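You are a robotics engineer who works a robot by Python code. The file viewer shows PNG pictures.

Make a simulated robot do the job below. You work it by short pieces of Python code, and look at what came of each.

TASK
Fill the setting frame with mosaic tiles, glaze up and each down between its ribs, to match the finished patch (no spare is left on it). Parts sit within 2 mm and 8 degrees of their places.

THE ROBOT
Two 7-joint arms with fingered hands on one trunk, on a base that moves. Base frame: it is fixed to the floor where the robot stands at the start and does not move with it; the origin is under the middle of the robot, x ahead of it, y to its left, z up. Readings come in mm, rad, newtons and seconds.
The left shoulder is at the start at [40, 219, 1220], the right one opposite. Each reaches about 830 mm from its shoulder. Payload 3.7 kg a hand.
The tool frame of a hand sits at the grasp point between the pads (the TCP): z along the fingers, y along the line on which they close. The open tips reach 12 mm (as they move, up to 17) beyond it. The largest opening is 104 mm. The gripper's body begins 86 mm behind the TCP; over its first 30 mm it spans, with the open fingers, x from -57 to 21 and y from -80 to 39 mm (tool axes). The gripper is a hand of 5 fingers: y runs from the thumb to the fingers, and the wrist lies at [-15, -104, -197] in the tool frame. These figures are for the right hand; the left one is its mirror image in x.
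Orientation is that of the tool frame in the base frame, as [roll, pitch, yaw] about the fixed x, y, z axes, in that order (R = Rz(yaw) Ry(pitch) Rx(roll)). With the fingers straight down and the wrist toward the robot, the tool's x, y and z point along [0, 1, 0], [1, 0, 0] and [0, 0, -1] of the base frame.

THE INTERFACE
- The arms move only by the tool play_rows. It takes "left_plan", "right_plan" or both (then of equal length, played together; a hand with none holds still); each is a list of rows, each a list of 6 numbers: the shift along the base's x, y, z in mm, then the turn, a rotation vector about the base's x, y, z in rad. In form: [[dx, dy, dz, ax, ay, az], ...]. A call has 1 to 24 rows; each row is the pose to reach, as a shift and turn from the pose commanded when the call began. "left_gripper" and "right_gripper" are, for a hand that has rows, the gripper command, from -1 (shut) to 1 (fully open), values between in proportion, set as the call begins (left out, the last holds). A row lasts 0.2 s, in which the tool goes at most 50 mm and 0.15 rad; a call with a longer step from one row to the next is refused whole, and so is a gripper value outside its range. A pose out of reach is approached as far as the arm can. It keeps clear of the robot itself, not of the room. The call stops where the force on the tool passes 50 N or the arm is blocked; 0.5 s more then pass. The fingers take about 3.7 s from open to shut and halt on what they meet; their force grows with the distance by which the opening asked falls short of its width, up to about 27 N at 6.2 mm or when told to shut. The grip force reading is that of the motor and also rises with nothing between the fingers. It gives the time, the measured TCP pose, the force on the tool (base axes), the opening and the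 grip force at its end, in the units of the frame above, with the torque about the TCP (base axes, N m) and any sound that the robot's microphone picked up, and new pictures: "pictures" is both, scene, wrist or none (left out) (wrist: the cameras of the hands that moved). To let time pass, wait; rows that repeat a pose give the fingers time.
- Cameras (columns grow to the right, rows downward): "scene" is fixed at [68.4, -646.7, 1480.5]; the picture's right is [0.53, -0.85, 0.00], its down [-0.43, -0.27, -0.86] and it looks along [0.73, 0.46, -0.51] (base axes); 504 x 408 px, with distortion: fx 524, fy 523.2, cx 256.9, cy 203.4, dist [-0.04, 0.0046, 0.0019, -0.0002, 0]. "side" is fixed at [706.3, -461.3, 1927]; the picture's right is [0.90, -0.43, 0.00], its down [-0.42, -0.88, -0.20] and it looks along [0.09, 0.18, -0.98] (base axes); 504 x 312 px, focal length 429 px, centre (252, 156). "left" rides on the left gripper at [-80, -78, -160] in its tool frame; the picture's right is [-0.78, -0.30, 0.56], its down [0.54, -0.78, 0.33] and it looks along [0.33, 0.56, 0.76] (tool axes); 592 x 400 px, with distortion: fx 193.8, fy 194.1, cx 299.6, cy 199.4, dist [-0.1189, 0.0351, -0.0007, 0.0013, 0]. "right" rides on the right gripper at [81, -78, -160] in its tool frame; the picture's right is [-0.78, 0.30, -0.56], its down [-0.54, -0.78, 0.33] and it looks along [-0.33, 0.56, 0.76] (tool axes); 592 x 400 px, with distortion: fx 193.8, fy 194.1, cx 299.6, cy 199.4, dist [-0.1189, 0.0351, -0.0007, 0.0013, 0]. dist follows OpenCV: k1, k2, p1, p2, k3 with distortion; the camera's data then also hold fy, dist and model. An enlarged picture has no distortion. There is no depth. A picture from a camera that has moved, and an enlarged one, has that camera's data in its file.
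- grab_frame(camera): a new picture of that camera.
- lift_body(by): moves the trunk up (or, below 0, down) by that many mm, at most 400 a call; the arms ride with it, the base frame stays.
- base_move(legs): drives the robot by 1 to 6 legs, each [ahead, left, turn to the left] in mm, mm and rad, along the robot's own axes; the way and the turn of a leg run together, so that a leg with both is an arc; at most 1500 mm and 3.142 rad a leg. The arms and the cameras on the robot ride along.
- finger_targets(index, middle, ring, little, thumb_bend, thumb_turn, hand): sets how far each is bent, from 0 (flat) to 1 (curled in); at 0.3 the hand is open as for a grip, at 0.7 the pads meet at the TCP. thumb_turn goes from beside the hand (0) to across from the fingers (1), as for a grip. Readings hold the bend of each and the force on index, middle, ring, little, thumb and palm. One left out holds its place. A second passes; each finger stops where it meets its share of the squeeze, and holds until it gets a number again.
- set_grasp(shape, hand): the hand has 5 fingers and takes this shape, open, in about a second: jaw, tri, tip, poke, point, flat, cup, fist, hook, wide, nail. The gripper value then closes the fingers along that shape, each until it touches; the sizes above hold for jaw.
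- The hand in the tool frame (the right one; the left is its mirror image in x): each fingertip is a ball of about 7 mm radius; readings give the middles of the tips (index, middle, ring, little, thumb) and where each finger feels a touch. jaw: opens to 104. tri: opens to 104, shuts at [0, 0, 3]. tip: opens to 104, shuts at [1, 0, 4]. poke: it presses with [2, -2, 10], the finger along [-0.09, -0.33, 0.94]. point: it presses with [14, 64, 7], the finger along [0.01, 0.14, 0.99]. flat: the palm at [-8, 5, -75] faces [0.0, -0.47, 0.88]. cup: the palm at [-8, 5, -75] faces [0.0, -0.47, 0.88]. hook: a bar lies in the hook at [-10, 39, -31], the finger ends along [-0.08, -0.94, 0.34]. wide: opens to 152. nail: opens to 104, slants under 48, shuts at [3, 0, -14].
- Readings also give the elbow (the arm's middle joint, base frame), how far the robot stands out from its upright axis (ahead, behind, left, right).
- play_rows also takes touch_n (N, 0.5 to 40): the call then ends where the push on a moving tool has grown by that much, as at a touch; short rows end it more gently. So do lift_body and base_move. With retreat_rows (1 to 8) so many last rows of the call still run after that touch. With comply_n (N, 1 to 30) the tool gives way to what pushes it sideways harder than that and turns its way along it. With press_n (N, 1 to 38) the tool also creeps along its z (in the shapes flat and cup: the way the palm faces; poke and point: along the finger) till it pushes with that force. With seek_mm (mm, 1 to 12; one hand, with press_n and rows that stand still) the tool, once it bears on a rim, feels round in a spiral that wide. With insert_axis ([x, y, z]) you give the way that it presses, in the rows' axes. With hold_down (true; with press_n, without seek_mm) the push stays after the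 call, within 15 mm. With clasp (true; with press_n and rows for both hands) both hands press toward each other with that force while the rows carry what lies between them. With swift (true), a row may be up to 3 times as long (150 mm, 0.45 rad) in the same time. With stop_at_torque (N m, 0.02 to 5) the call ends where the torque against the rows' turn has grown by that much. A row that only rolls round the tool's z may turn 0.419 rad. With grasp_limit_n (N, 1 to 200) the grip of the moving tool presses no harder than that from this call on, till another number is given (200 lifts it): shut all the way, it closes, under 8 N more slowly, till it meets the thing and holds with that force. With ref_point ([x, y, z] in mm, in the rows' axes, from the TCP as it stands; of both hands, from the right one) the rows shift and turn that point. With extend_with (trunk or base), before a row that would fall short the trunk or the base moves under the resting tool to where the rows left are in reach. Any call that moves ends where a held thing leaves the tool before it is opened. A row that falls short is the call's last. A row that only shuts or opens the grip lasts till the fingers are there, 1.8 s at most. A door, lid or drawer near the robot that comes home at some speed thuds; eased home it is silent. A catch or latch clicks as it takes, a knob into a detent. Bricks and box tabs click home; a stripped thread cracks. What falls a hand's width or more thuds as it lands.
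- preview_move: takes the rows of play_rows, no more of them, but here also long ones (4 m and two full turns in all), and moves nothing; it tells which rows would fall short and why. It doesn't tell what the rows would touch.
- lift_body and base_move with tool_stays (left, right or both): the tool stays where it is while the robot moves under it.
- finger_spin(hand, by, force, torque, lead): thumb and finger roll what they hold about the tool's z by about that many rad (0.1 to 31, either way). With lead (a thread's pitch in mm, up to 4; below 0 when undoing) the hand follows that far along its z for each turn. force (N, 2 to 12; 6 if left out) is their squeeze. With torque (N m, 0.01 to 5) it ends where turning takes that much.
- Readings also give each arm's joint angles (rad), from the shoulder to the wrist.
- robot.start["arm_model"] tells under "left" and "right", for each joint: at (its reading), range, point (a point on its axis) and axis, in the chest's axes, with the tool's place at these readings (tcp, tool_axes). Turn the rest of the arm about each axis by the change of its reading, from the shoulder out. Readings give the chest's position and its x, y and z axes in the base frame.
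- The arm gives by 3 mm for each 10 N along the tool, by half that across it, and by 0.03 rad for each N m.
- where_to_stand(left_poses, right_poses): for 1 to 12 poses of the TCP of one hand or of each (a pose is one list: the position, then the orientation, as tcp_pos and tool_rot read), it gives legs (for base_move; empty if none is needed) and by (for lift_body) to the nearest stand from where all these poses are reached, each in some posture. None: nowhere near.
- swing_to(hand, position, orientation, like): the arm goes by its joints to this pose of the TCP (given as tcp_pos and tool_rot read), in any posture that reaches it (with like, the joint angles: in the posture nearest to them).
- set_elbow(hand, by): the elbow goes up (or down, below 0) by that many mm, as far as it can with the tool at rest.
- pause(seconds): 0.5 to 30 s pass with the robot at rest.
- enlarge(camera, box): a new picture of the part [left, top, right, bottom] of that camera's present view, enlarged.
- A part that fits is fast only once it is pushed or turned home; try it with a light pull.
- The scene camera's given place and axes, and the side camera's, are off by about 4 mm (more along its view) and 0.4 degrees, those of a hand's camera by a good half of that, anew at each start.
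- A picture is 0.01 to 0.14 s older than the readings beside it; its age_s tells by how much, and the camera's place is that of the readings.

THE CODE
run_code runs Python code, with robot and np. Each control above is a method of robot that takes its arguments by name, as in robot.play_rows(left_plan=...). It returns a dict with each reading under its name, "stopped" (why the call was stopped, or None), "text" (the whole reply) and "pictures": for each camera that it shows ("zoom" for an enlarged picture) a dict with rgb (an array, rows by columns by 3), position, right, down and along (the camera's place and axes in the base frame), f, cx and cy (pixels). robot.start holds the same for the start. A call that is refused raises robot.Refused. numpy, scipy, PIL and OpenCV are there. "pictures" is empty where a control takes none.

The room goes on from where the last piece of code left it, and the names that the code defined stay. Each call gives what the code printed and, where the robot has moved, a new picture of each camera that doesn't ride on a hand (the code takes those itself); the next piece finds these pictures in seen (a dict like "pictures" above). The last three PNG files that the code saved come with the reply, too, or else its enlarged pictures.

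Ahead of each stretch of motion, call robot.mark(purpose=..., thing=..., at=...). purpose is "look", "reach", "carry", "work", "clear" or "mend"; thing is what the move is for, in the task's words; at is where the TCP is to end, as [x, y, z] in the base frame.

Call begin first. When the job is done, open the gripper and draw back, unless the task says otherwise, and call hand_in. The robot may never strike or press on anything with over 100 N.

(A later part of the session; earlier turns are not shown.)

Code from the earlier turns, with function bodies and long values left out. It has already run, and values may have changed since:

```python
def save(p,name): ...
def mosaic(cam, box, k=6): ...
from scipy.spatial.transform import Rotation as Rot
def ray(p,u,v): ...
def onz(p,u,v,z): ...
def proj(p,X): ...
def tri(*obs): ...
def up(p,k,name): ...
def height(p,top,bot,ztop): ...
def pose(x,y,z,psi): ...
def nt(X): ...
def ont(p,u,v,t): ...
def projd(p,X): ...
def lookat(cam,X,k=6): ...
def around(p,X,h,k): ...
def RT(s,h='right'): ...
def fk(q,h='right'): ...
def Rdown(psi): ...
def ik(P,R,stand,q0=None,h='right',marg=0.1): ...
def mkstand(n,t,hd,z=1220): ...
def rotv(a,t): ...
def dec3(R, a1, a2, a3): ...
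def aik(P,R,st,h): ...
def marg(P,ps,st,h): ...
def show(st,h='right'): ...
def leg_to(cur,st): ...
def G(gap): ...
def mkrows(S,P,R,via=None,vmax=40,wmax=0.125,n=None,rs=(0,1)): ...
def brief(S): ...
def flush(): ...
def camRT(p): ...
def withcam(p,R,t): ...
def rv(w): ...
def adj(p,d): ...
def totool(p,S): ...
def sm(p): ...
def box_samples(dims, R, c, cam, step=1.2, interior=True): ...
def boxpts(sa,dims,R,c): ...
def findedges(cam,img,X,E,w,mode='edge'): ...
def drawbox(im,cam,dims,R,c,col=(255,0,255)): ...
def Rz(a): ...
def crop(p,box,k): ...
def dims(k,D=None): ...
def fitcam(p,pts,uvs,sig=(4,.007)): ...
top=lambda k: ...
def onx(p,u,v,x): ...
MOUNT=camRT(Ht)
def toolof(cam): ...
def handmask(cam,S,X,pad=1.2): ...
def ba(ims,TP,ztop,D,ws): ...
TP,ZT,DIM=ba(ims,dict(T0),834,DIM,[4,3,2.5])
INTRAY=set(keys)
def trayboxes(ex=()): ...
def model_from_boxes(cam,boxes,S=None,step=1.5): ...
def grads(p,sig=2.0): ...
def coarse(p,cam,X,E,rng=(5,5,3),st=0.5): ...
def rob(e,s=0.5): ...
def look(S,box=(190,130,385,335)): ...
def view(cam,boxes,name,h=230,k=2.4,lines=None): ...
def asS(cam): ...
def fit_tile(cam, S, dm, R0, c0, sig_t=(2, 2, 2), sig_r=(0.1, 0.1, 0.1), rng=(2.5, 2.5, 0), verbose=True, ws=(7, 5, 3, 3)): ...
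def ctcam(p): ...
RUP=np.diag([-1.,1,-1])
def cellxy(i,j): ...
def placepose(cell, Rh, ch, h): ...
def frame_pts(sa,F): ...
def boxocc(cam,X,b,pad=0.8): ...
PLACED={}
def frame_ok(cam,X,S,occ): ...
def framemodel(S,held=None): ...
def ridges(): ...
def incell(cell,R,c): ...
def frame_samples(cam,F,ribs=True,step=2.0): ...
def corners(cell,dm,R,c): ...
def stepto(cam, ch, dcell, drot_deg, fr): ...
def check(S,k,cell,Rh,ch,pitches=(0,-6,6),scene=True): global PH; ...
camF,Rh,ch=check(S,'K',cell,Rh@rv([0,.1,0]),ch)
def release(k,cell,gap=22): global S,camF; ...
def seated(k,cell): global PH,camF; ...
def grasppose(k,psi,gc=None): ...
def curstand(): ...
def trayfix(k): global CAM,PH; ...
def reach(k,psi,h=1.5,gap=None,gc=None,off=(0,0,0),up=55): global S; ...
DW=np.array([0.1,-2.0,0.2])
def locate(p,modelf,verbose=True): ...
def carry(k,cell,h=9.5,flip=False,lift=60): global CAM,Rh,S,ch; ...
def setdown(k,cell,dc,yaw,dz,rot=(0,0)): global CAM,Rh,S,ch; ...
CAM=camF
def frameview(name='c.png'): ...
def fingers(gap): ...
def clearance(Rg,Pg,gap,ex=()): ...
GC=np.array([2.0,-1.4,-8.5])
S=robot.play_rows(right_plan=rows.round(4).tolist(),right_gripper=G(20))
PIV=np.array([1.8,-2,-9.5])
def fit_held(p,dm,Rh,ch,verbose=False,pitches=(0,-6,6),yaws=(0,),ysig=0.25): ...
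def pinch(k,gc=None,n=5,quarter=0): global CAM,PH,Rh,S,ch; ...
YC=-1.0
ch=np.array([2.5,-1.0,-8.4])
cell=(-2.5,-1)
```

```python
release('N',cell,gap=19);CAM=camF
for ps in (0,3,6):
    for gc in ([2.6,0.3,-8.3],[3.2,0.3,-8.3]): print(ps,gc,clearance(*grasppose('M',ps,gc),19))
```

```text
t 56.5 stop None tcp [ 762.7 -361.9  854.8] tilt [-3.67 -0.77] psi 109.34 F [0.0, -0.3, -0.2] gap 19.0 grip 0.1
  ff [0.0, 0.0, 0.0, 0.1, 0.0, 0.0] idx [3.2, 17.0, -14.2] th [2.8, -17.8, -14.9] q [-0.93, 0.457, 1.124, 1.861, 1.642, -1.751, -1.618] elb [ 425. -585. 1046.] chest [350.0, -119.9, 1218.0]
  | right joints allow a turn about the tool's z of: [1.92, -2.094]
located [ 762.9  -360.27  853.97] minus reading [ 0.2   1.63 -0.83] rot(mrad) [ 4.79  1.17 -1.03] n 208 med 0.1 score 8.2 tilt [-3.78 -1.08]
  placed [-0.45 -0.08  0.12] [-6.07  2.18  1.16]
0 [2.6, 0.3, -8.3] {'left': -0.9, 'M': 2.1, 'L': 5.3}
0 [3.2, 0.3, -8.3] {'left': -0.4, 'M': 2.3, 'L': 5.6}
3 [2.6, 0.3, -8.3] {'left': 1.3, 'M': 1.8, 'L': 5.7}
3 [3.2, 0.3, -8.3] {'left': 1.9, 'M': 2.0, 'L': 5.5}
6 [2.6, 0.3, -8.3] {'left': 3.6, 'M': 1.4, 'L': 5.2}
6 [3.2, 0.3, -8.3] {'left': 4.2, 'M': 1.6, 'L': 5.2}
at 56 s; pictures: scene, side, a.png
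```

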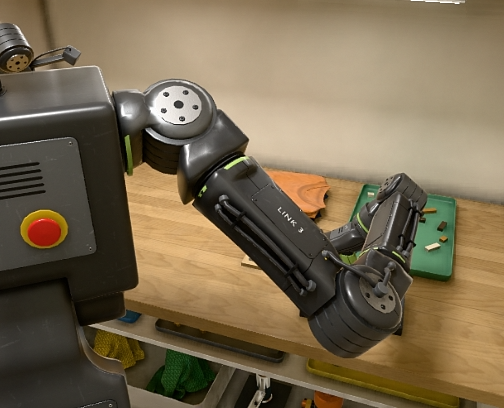

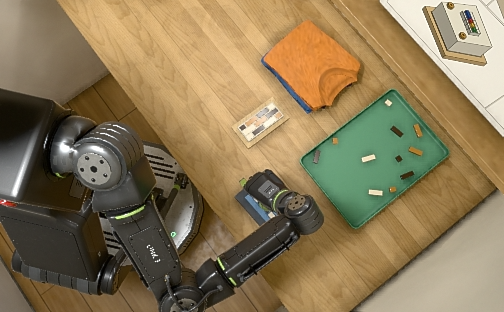

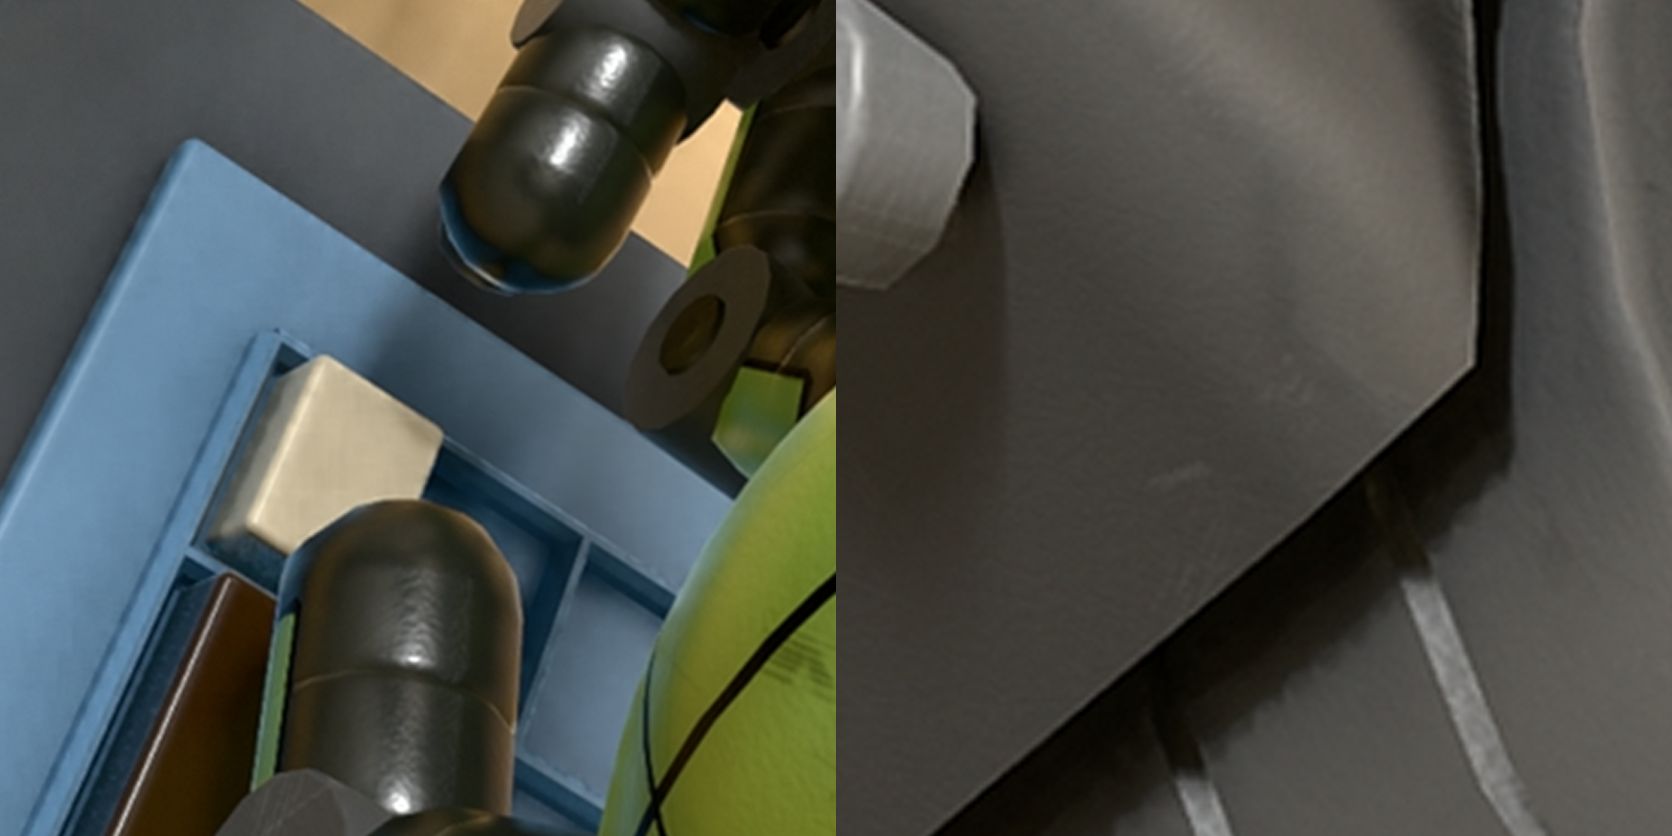

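```python
MT=np.array([2.0,-0.4,0])
_mk=mkrows
def mkrows(S_,P,R,via=None,**kw):
    R0,p0=RT(S_);dl=R@MT-R0@MT
    via=None if not via else [np.array(v)+dl*(i==len(via)-1) for i,v in enumerate(via)]
    return _mk(S_,np.array(P)+dl,R,via=via,**kw)
_loc=locate
def locate(p,modelf,verbose=True):
    global DW
    DW=np.array([-0.8,-0.2,0.1])+BOFF-RT(p['S'])[0]@MT
    return _loc(p,modelf,verbose)
BOFF=np.zeros(3);YC=-2.0
reach('M',5,h=2.5,gc=[3.0,0.3,-8.3],up=60)
print(clearance(*toolof(CAM),19));a_,b_=frameview('c.png')
```

```text
t 61.1 stop None tcp [1013.3 -315.4  824. ] tilt [ 0.28 -0.21] psi 5.05 F [-0.7, 0.9, 0.7] gap 19.0 grip 0.0
  ff [0.1, 0.1, 0.0, 0.1, 0.0, 0.0] idx [3.2, 17.0, -14.2] th [2.8, -17.8, -14.9] q [-0.387, 0.536, 0.874, 1.721, 0.539, -1.168, 0.185] elb [ 535. -516.  969.] chest [349.2, -119.0, 1219.2]
  | right joints allow a turn about the tool's z of: [3.316, -2.443]
located [1012.25 -316.93  824.87] minus reading [-1.05 -1.53  0.87] rot(mrad) [ 3.46 -1.98  1.79] n 262 med 0.36 score 9.9 tilt [-0.06 -0.21]
  tile centre in ct [ 3.28  1.31 -5.26]
{'left': 3.7, 'M': 2.7, 'L': 7.4}
at 61 s; pictures: scene, side, a.png, c.png
```

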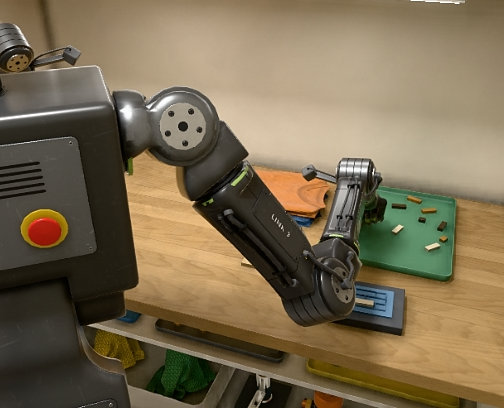

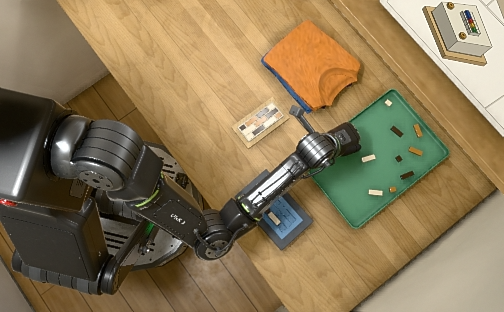

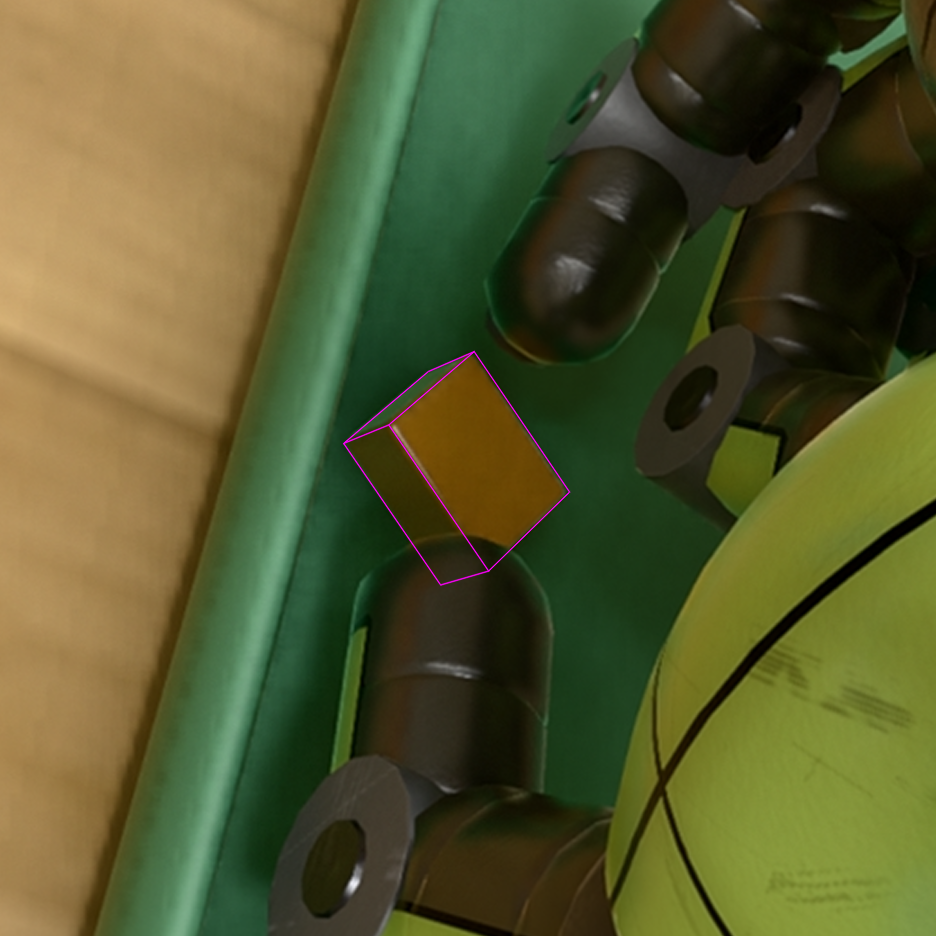

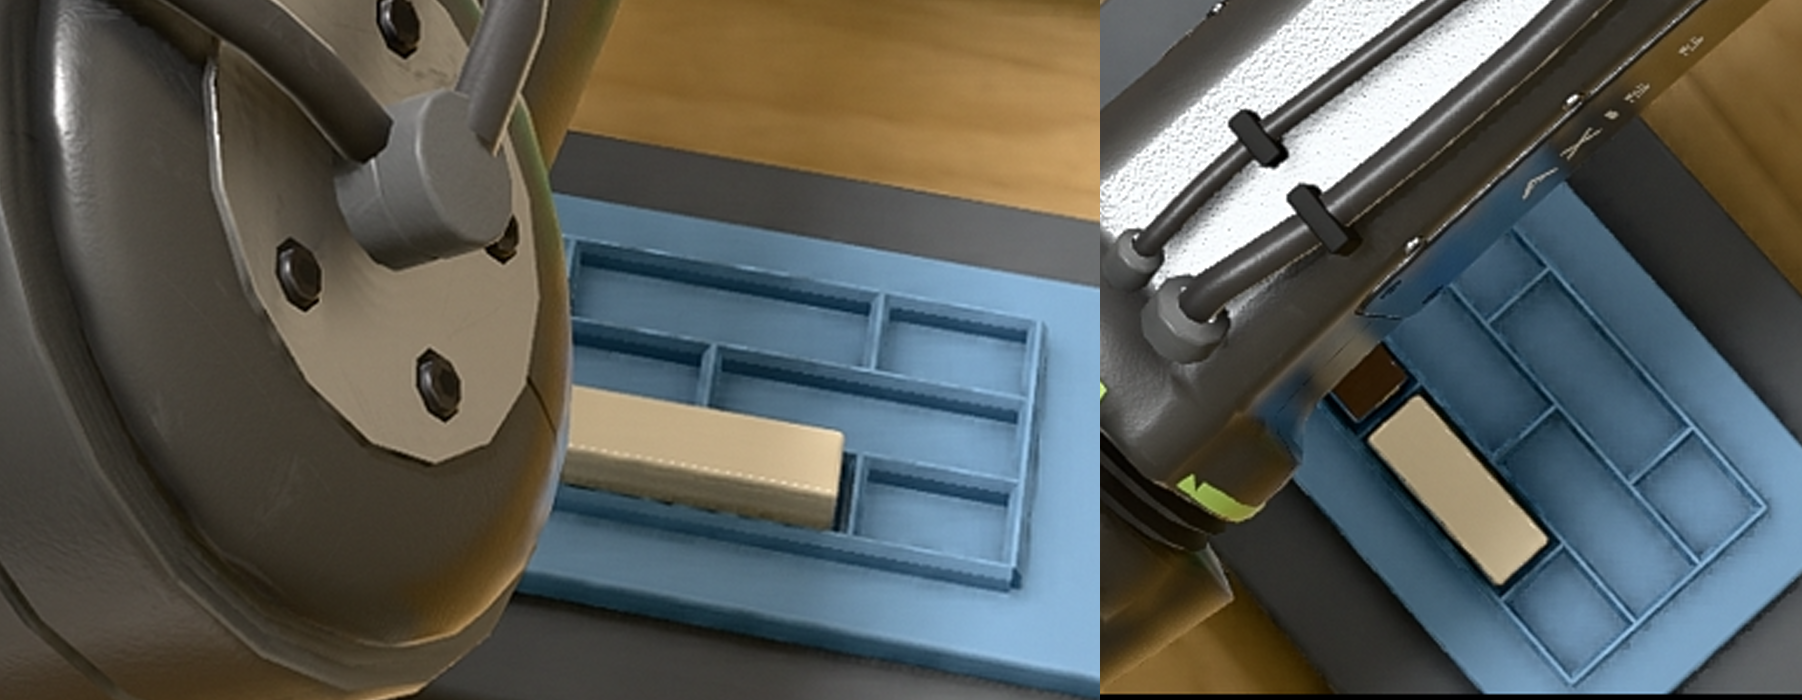

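```python
def lower(k,gc,n=1):
    global S
    Rc,pc=toolof(CAM);d=np.r_[TP[k][:2],ZT-DIM[3]/2]-Rc@np.array(gc)-pc
    S=robot.play_rows(right_plan=[(d*[min(1,2*(i+1)/n),min(1,2*(i+1)/n),(i+1)/n]).round(2).tolist()+[0,0,0] for i in range(n)]);brief(S);trayfix(k)
lower('M',[2.8,0,-8.2]);pinch('M',[2.6,-0.6,-8.5])
```

```text
t 61.6 stop None tcp [1014.7 -314.7  822.2] tilt [ 0.28 -0.2 ] psi 5.17 F [-0.1, 0.0, 0.3] gap 19.0 grip 0.0
  ff [0.0, 0.0, 0.0, 0.0, 0.0, 0.0] idx [3.2, 17.0, -14.2] th [2.8, -17.8, -14.9] q [-0.384, 0.536, 0.869, 1.709, 0.538, -1.159, 0.182] elb [ 533. -513.  969.] chest [349.2, -119.0, 1219.2]
  | right joints allow a turn about the tool's z of: [3.142, -2.443]
located [1012.45 -316.66  822.37] minus reading [-2.25 -1.96  0.17] rot(mrad) [ 4.94 -1.35  3.43] n 255 med 0.34 score 9.7 tilt [-0.19 -0.23]
  tile centre in ct [ 3.02  1.06 -7.76]
t 63.1 stop None tcp [1016.  -313.6  821.7] tilt [ 0.4  -0.19] psi 5.17 F [0.4, 0.0, 1.9] gap 8.1 grip 4.6
  ff [4.4, 0.0, 0.0, 0.0, 3.8, 0.0] idx [3.8, 9.3, -13.3] th [2.8, -12.3, -14.9] q [-0.377, 0.539, 0.864, 1.702, 0.536, -1.157, 0.183] elb [ 538. -512.  970.] chest [349.0, -118.9, 1219.3]
  | right_touch: [[1.9, 5.4, -10.0], -, -, -, [0.0, -8.3, -9.7]]
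  | right joints allow a turn about the tool's z of: [3.142, -2.269]
  held: centre [  2.5   -2.01 -10.5 ] rot [ 2.14 -0.84 -2.5 ] score 0.89 [0.89, 0.88, 0.87, 0.87]
at 63 s; pictures: scene, side, a.png
```

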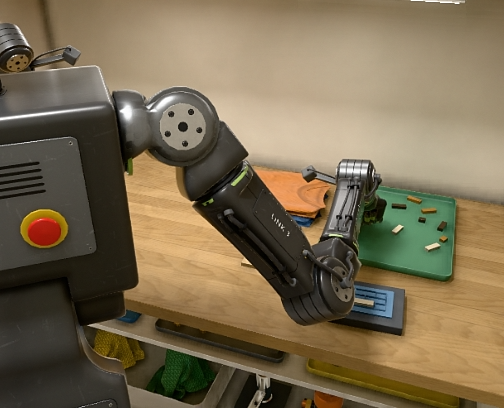

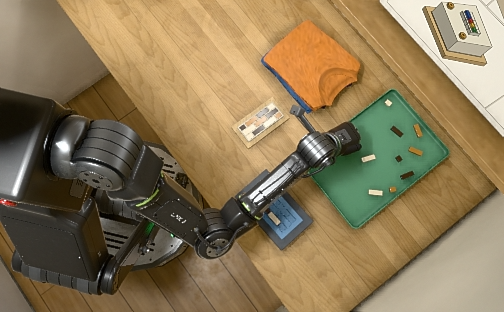

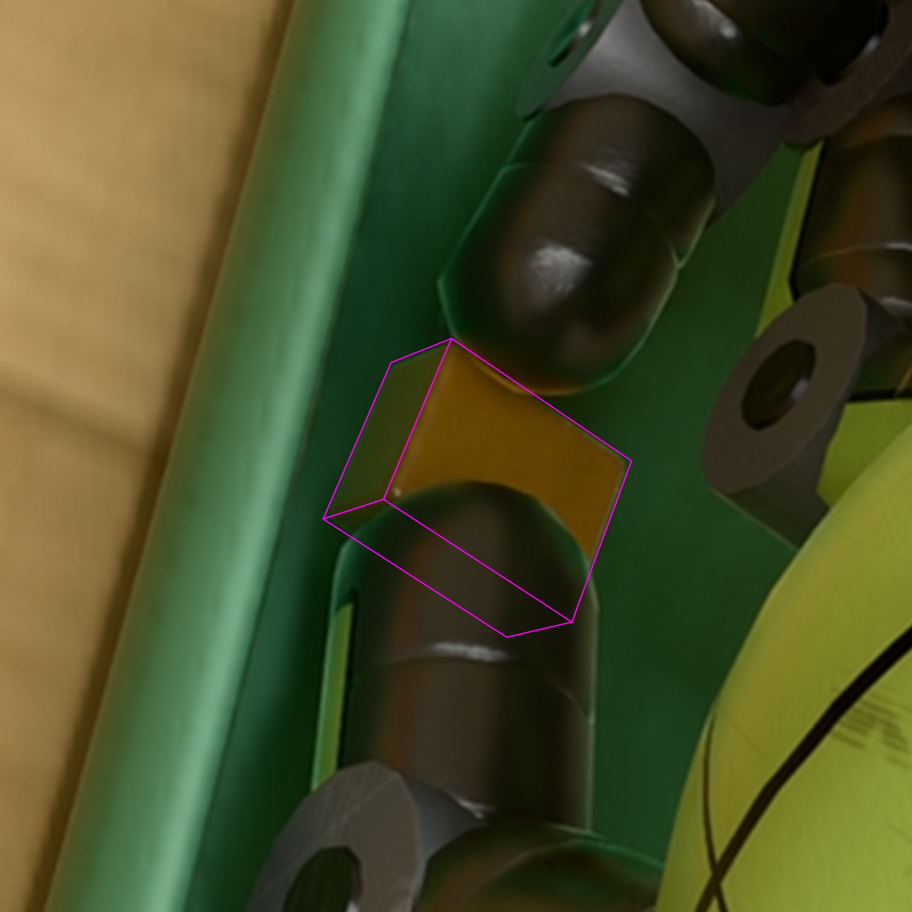

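```python
def touchy(S):
    import re
    l=[x for x in S['text'].split('\n') if x.startswith('right_touch')]
    v=np.array(re.findall(r'-?\d+\.\d+',l[0]),float).reshape(-1,3) if l else []
    return float(v[:,1].mean()) if len(v)==2 else None
_check=check
def check(S,k,cell,Rh,ch,**kw):
    global YC
    y=touchy(S)
    if y is not None: YC=0.5*(YC+y)
    print('  YC',YC);return _check(S,k,cell,Rh,ch,**kw)
YC=-1.5;ch=np.array([2.0,-1.5,-8.3]);Rh=RUP.copy()
cell=(2.5,-1);carry('M',cell)
```

```text
t 66.0 stop None tcp [ 790.1 -454.9  847.9] tilt [0.35 0.58] psi 16.17 F [0.5, -0.1, -0.5] gap 6.4 grip 5.4
  ff [5.1, 0.0, 0.0, 0.1, 5.0, 0.0] idx [3.3, 10.2, -12.5] th [2.2, -12.8, -15.1] q [-0.906, 0.007, 1.361, 2.026, 1.206, -1.121, -0.517] elb [ 317. -500. 1022.] chest [349.0, -119.2, 1217.6]
  | right_touch: [[-1.4, 3.7, -7.2], -, -, -, [-2.0, -7.8, -7.7]]
  | right joints allow a turn about the tool's z of: [5.061, -3.142]
  YC -1.775
  held: centre [ 0.99 -1.78 -7.85] rot [  0.61 -11.42   0.91] score 0.87 [0.87, 0.66, 0.65, 0.45]
located [ 789.54 -455.94  848.95] minus reading [-0.56 -1.04  1.05] rot(mrad) [5.96 2.27 0.07] n 430 med 0.08 score 10.9 tilt [-0.04  0.61]
  in cell [1.28 0.53 8.89] [  0.77 -10.83   1.14]
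[[ 2.26  0.44  7.44]
 [ 2.01  0.44  7.57]
 [ 1.98  0.73 10.34]
 [ 1.73  0.73 10.47]]
at 66 s; pictures: scene, side, a.png
```

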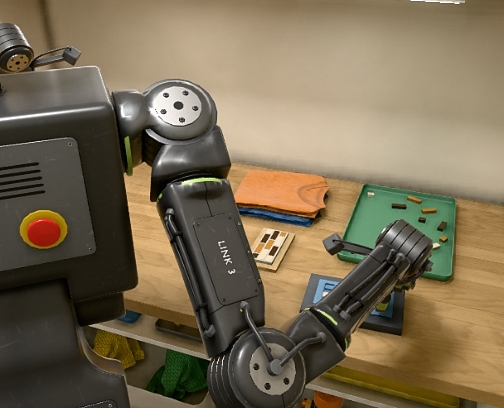

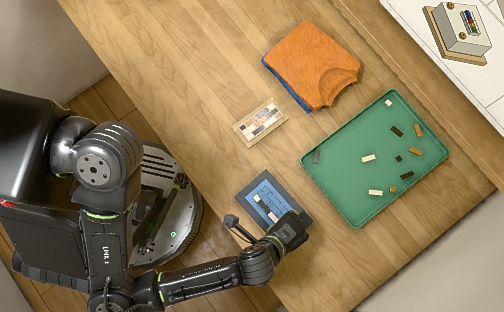

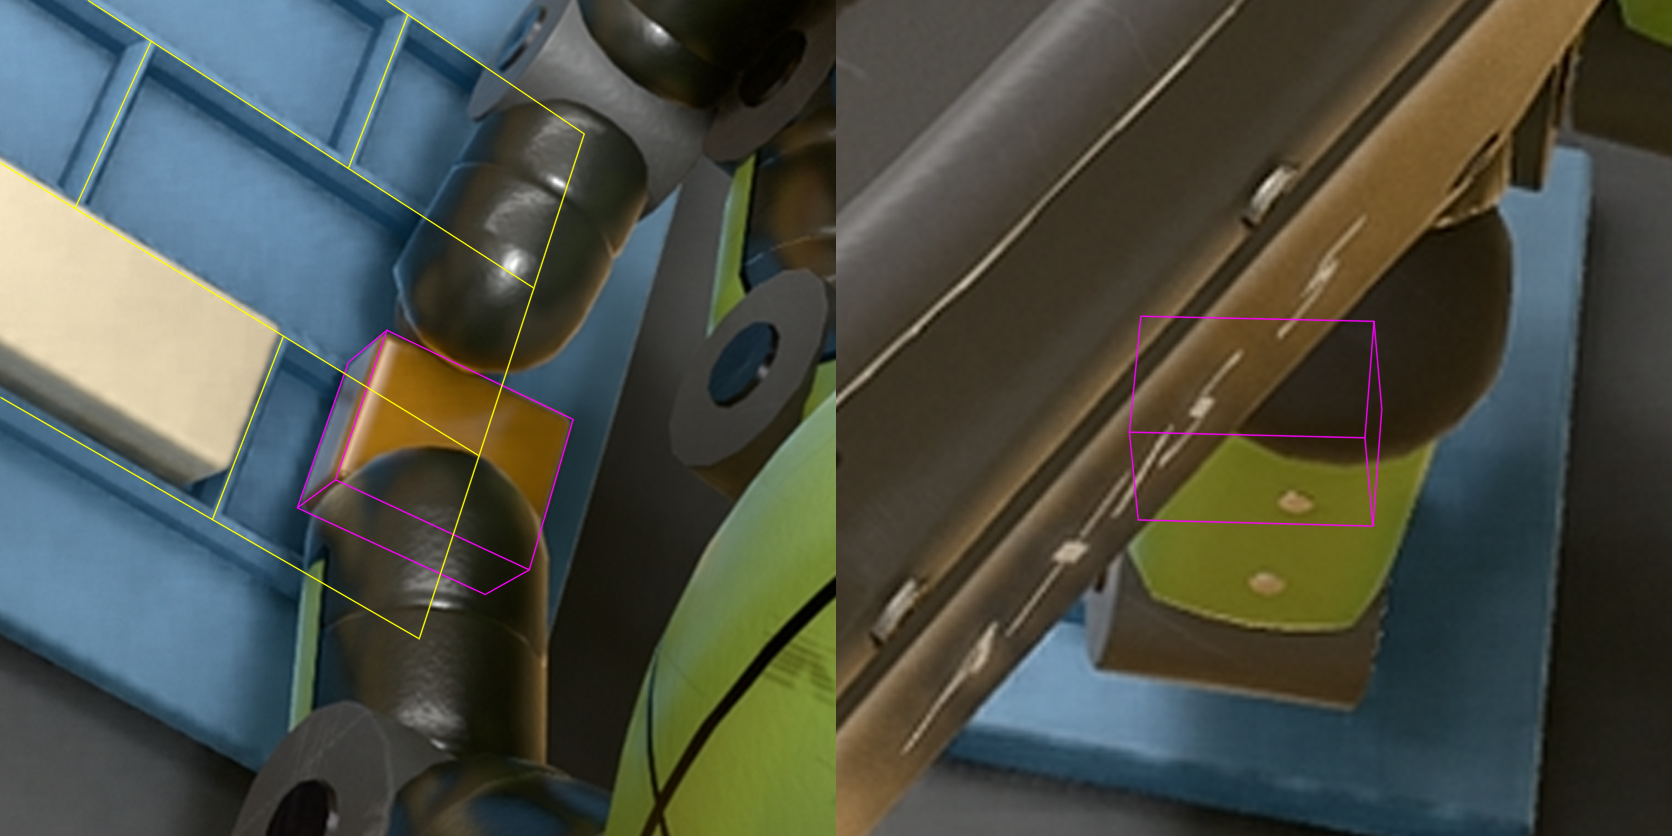

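```python
setdown('M',cell,[-1.5,-0.6],-1.1,8.4)
```

```text
t 67.2 stop None tcp [ 788.  -454.   841.5] tilt [0.71 0.13] psi 15.14 F [0.8, -0.3, 3.7] gap 6.6 grip 5.1
  ff [6.1, 0.1, 0.1, 0.1, 6.0, 0.0] idx [4.3, 9.4, -13.9] th [2.6, -13.1, -13.5] q [-0.894, -0.009, 1.349, 2.028, 1.175, -1.101, -0.508] elb [ 315. -495. 1017.] chest [348.7, -119.1, 1217.7]
  | right_touch: [[-0.8, 3.3, -7.9], -, -, -, [-0.3, -9.6, -7.4]]
  | right joints allow a turn about the tool's z of: [5.061, -3.142]
  YC -2.4625
  held: centre [ 1.51 -2.46 -7.93] rot [ 9.09 -9.45 -2.79] score 0.74 [0.73, 0.52]
located [ 788.67 -455.07  842.65] minus reading [ 0.67 -1.07  1.15] rot(mrad) [ 8.22  1.39 -0.29] n 426 med 0.07 score 10.8 tilt [0.08 0.23]
  in cell [-0.4  -0.73  2.65] [ 9.16 -9.29 -3.5 ]
[[ 0.06  0.51  0.57]
 [ 0.63  0.34  2.53]
 [-0.17 -0.62  2.97]
 [ 0.4  -0.8   4.93]]
at 67 s; pictures: scene, side, a.png
```

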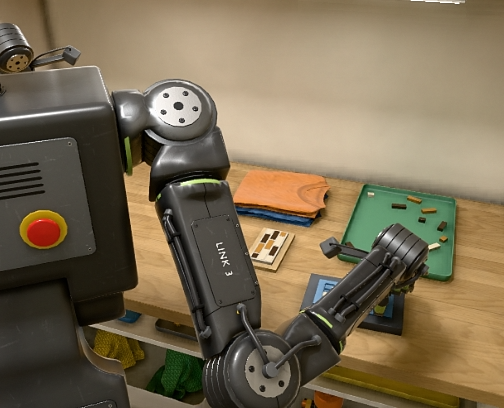

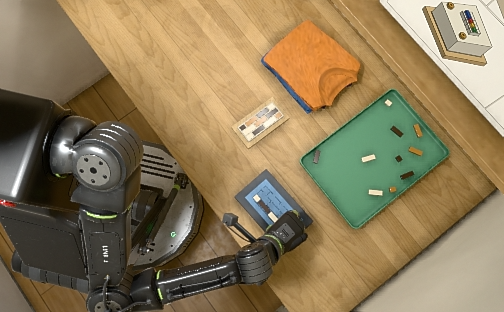

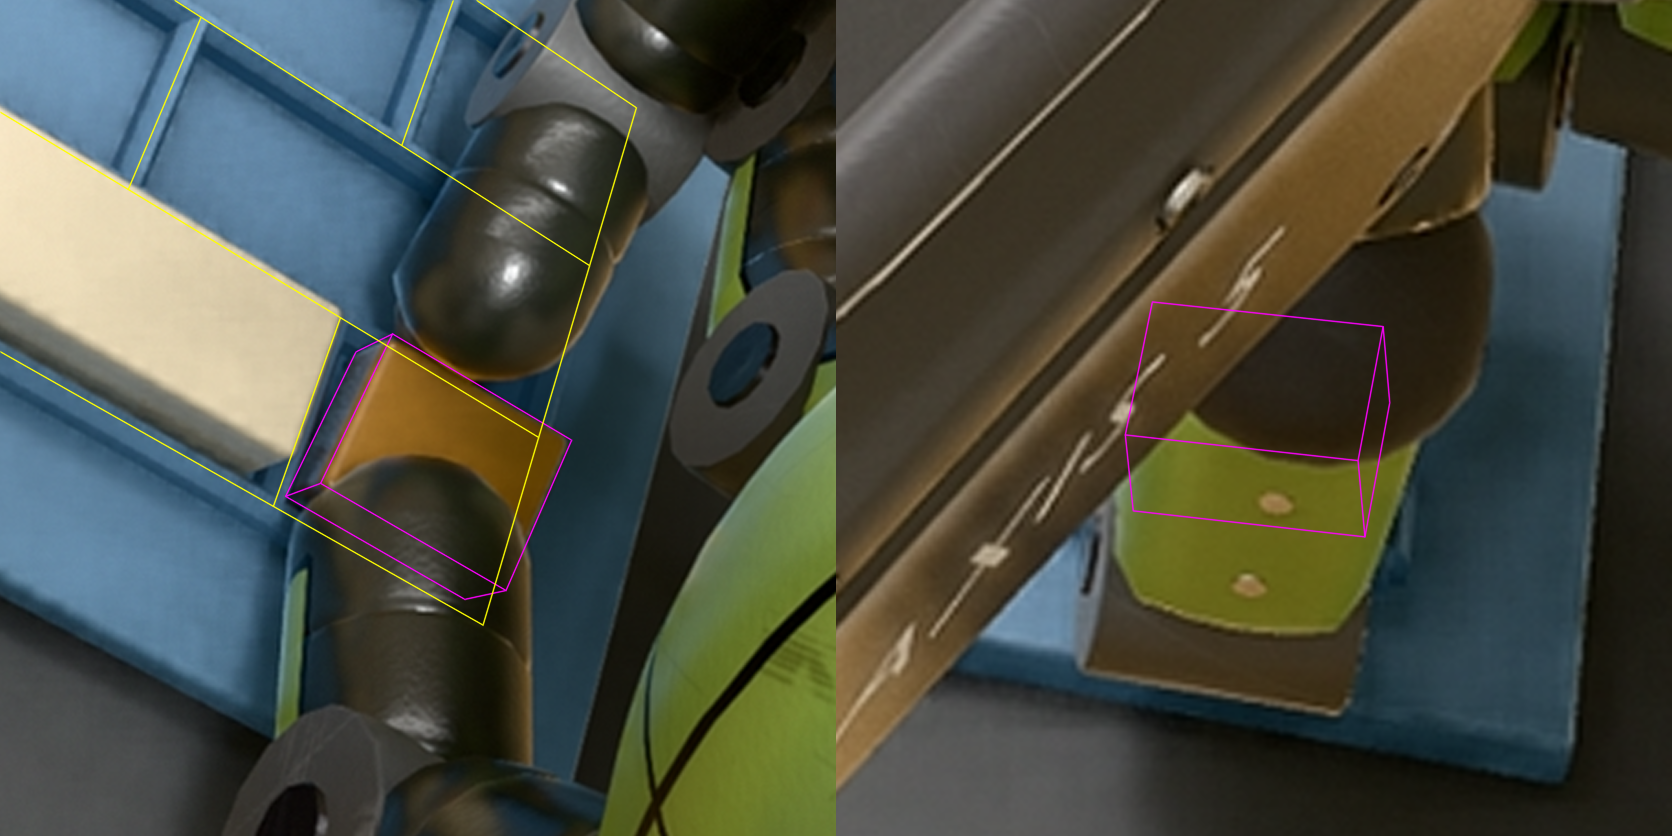

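```python
release('M',cell,gap=18);CAM=camF
view(camF,[PLACED['M'],PLACED['N']],'b.png',h=420,k=1.6);
```

```text
t 69.2 stop None tcp [ 788.7 -453.2  852.1] tilt [0.6 0.1] psi 15.14 F [0.5, -0.5, 0.1] gap 18.2 grip 0.1
  ff [0.0, 0.0, 0.1, 0.0, 0.1, 0.0] idx [2.6, 17.0, -13.0] th [2.4, -17.5, -15.1] q [-0.908, -0.002, 1.365, 2.051, 1.185, -1.119, -0.485] elb [ 314. -499. 1026.] chest [348.9, -119.2, 1217.6]
  | right joints allow a turn about the tool's z of: [5.061, -3.142]
located [ 788.82 -454.81  852.28] minus reading [ 0.12 -1.61  0.18] rot(mrad) [ 8.05  2.76 -0.81] n 473 med 0.07 score 10.4 tilt [0.06 0.21]
  placed [-0.45 -0.04 -0.19] [3.18 3.43 1.42]
at 69 s; pictures: scene, side, a.png, b.png
```

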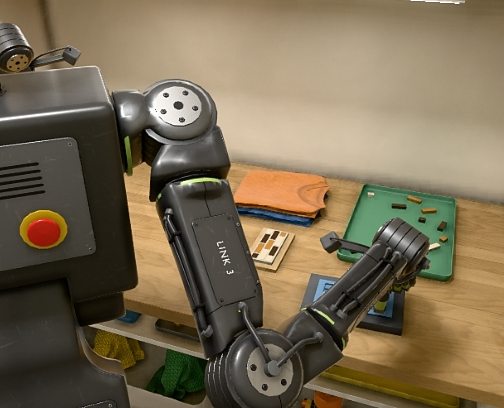

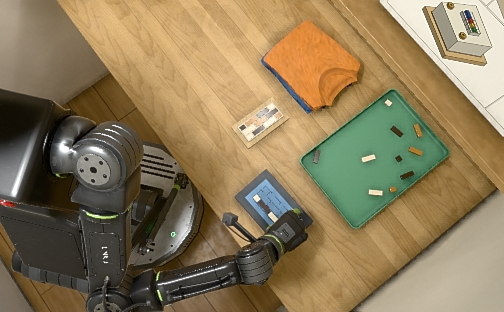

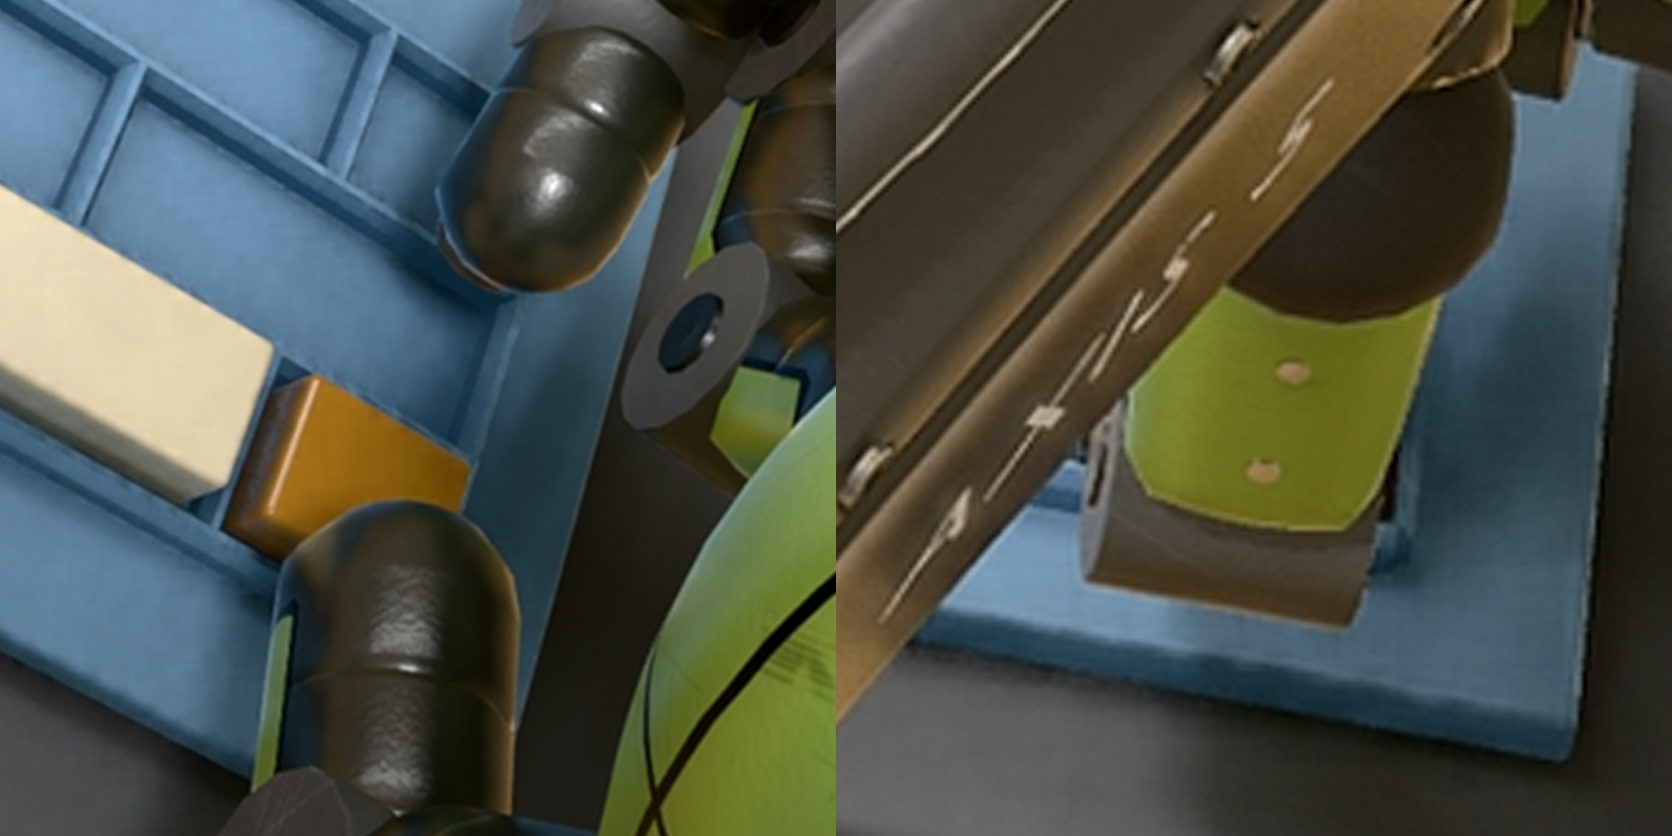

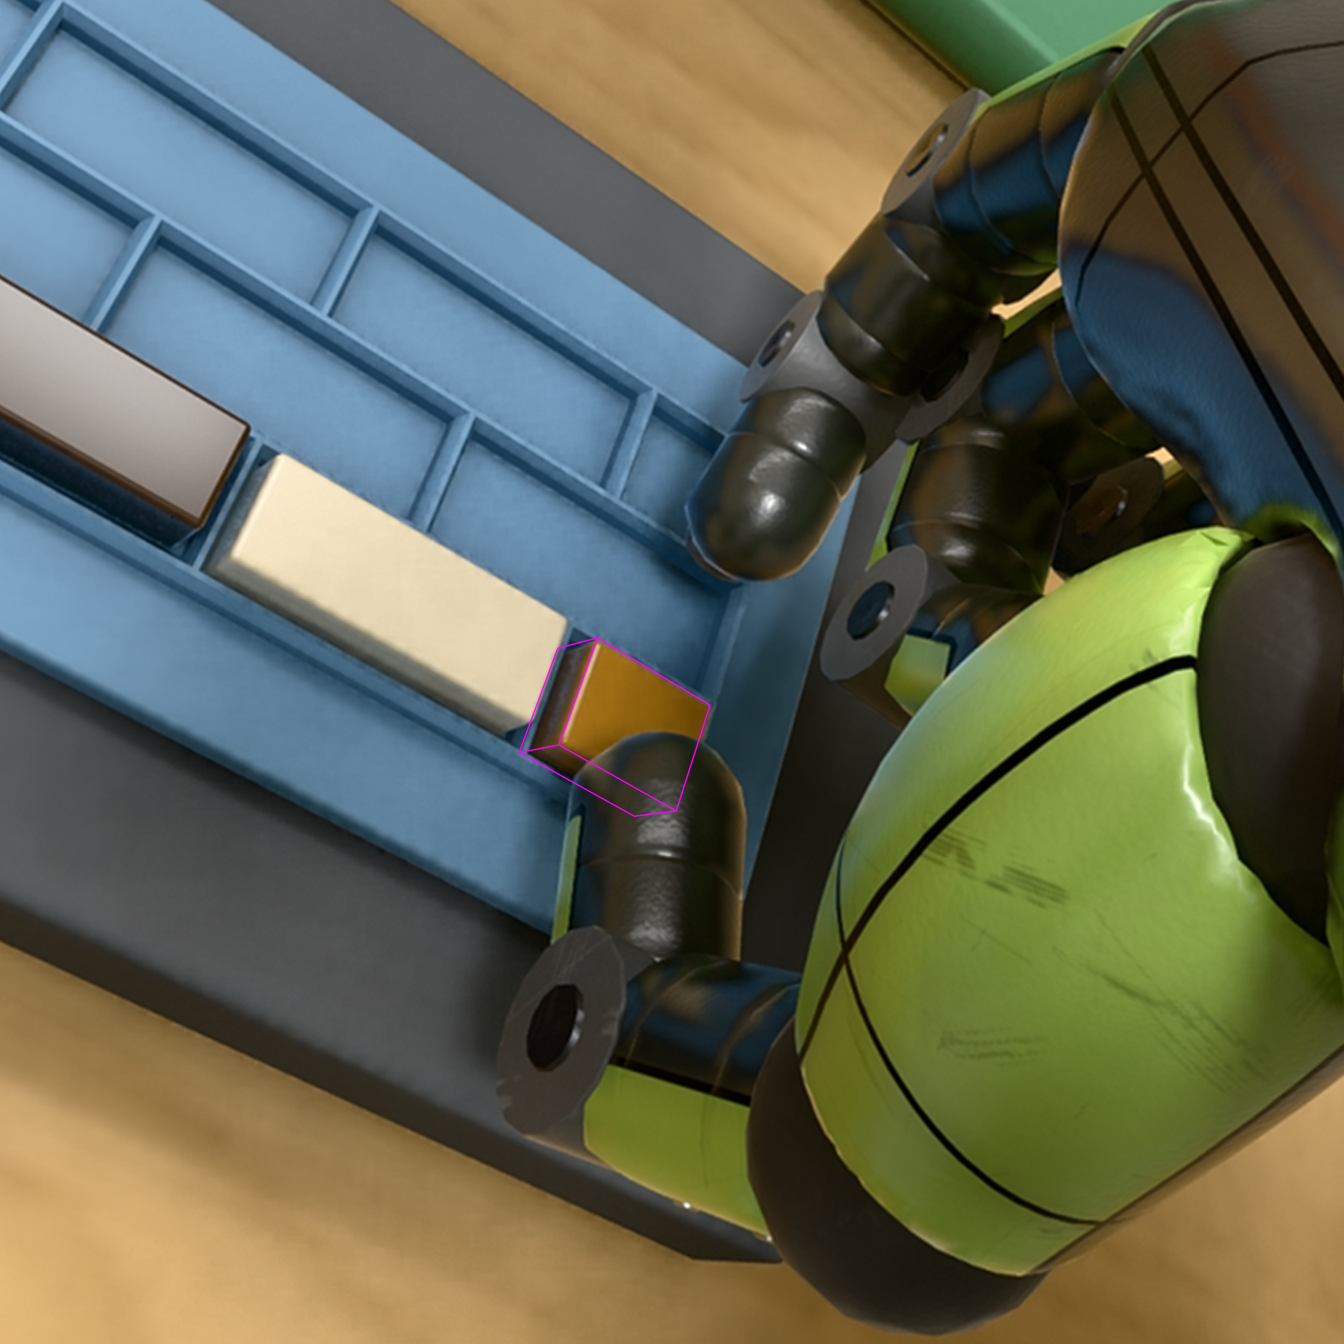

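```python
opts={ps:min(clearance(*grasppose('F',ps,[1.6,-0.5,-8.0]),18,ex='F').values(),default=9) for ps in (0,7,12,16,20)};print(opts)
reach('F',10,h=0.7,gc=[1.6,-0.5,-8.0]);print(clearance(*toolof(CAM),18));a_,b_=frameview('c.png')
```

```text
{0: 0.9, 7: 2.3, 12: 2.2, 16: 2.6, 20: 3.4}
t 73.4 stop None tcp [1140.5 -426.6  821.6] tilt [0.18 0.15] psi 9.92 F [0.8, -0.8, 0.2] gap 18.3 grip 0.1
  ff [0.0, 0.0, 0.1, 0.0, 0.0, 0.0] idx [2.6, 17.0, -13.0] th [2.4, -17.5, -15.1] q [-0.147, 0.993, 0.756, 0.759, 1.037, -0.887, -0.422] elb [ 659. -541. 1057.] chest [350.3, -119.9, 1217.6]
  | right joints allow a turn about the tool's z of: [1.571, -0.175]
located [1141.56 -428.45  821.84] minus reading [ 1.06 -1.85  0.24] rot(mrad) [ 3.82 -0.06 -0.64] n 297 med 0.27 score 9.8 tilt [0.02 0.06]
  tile centre in ct [ 1.56  0.08 -8.28]
{'E': 2.0, 'F': 3.4}
at 73 s; pictures: scene, side, a.png, c.png
```

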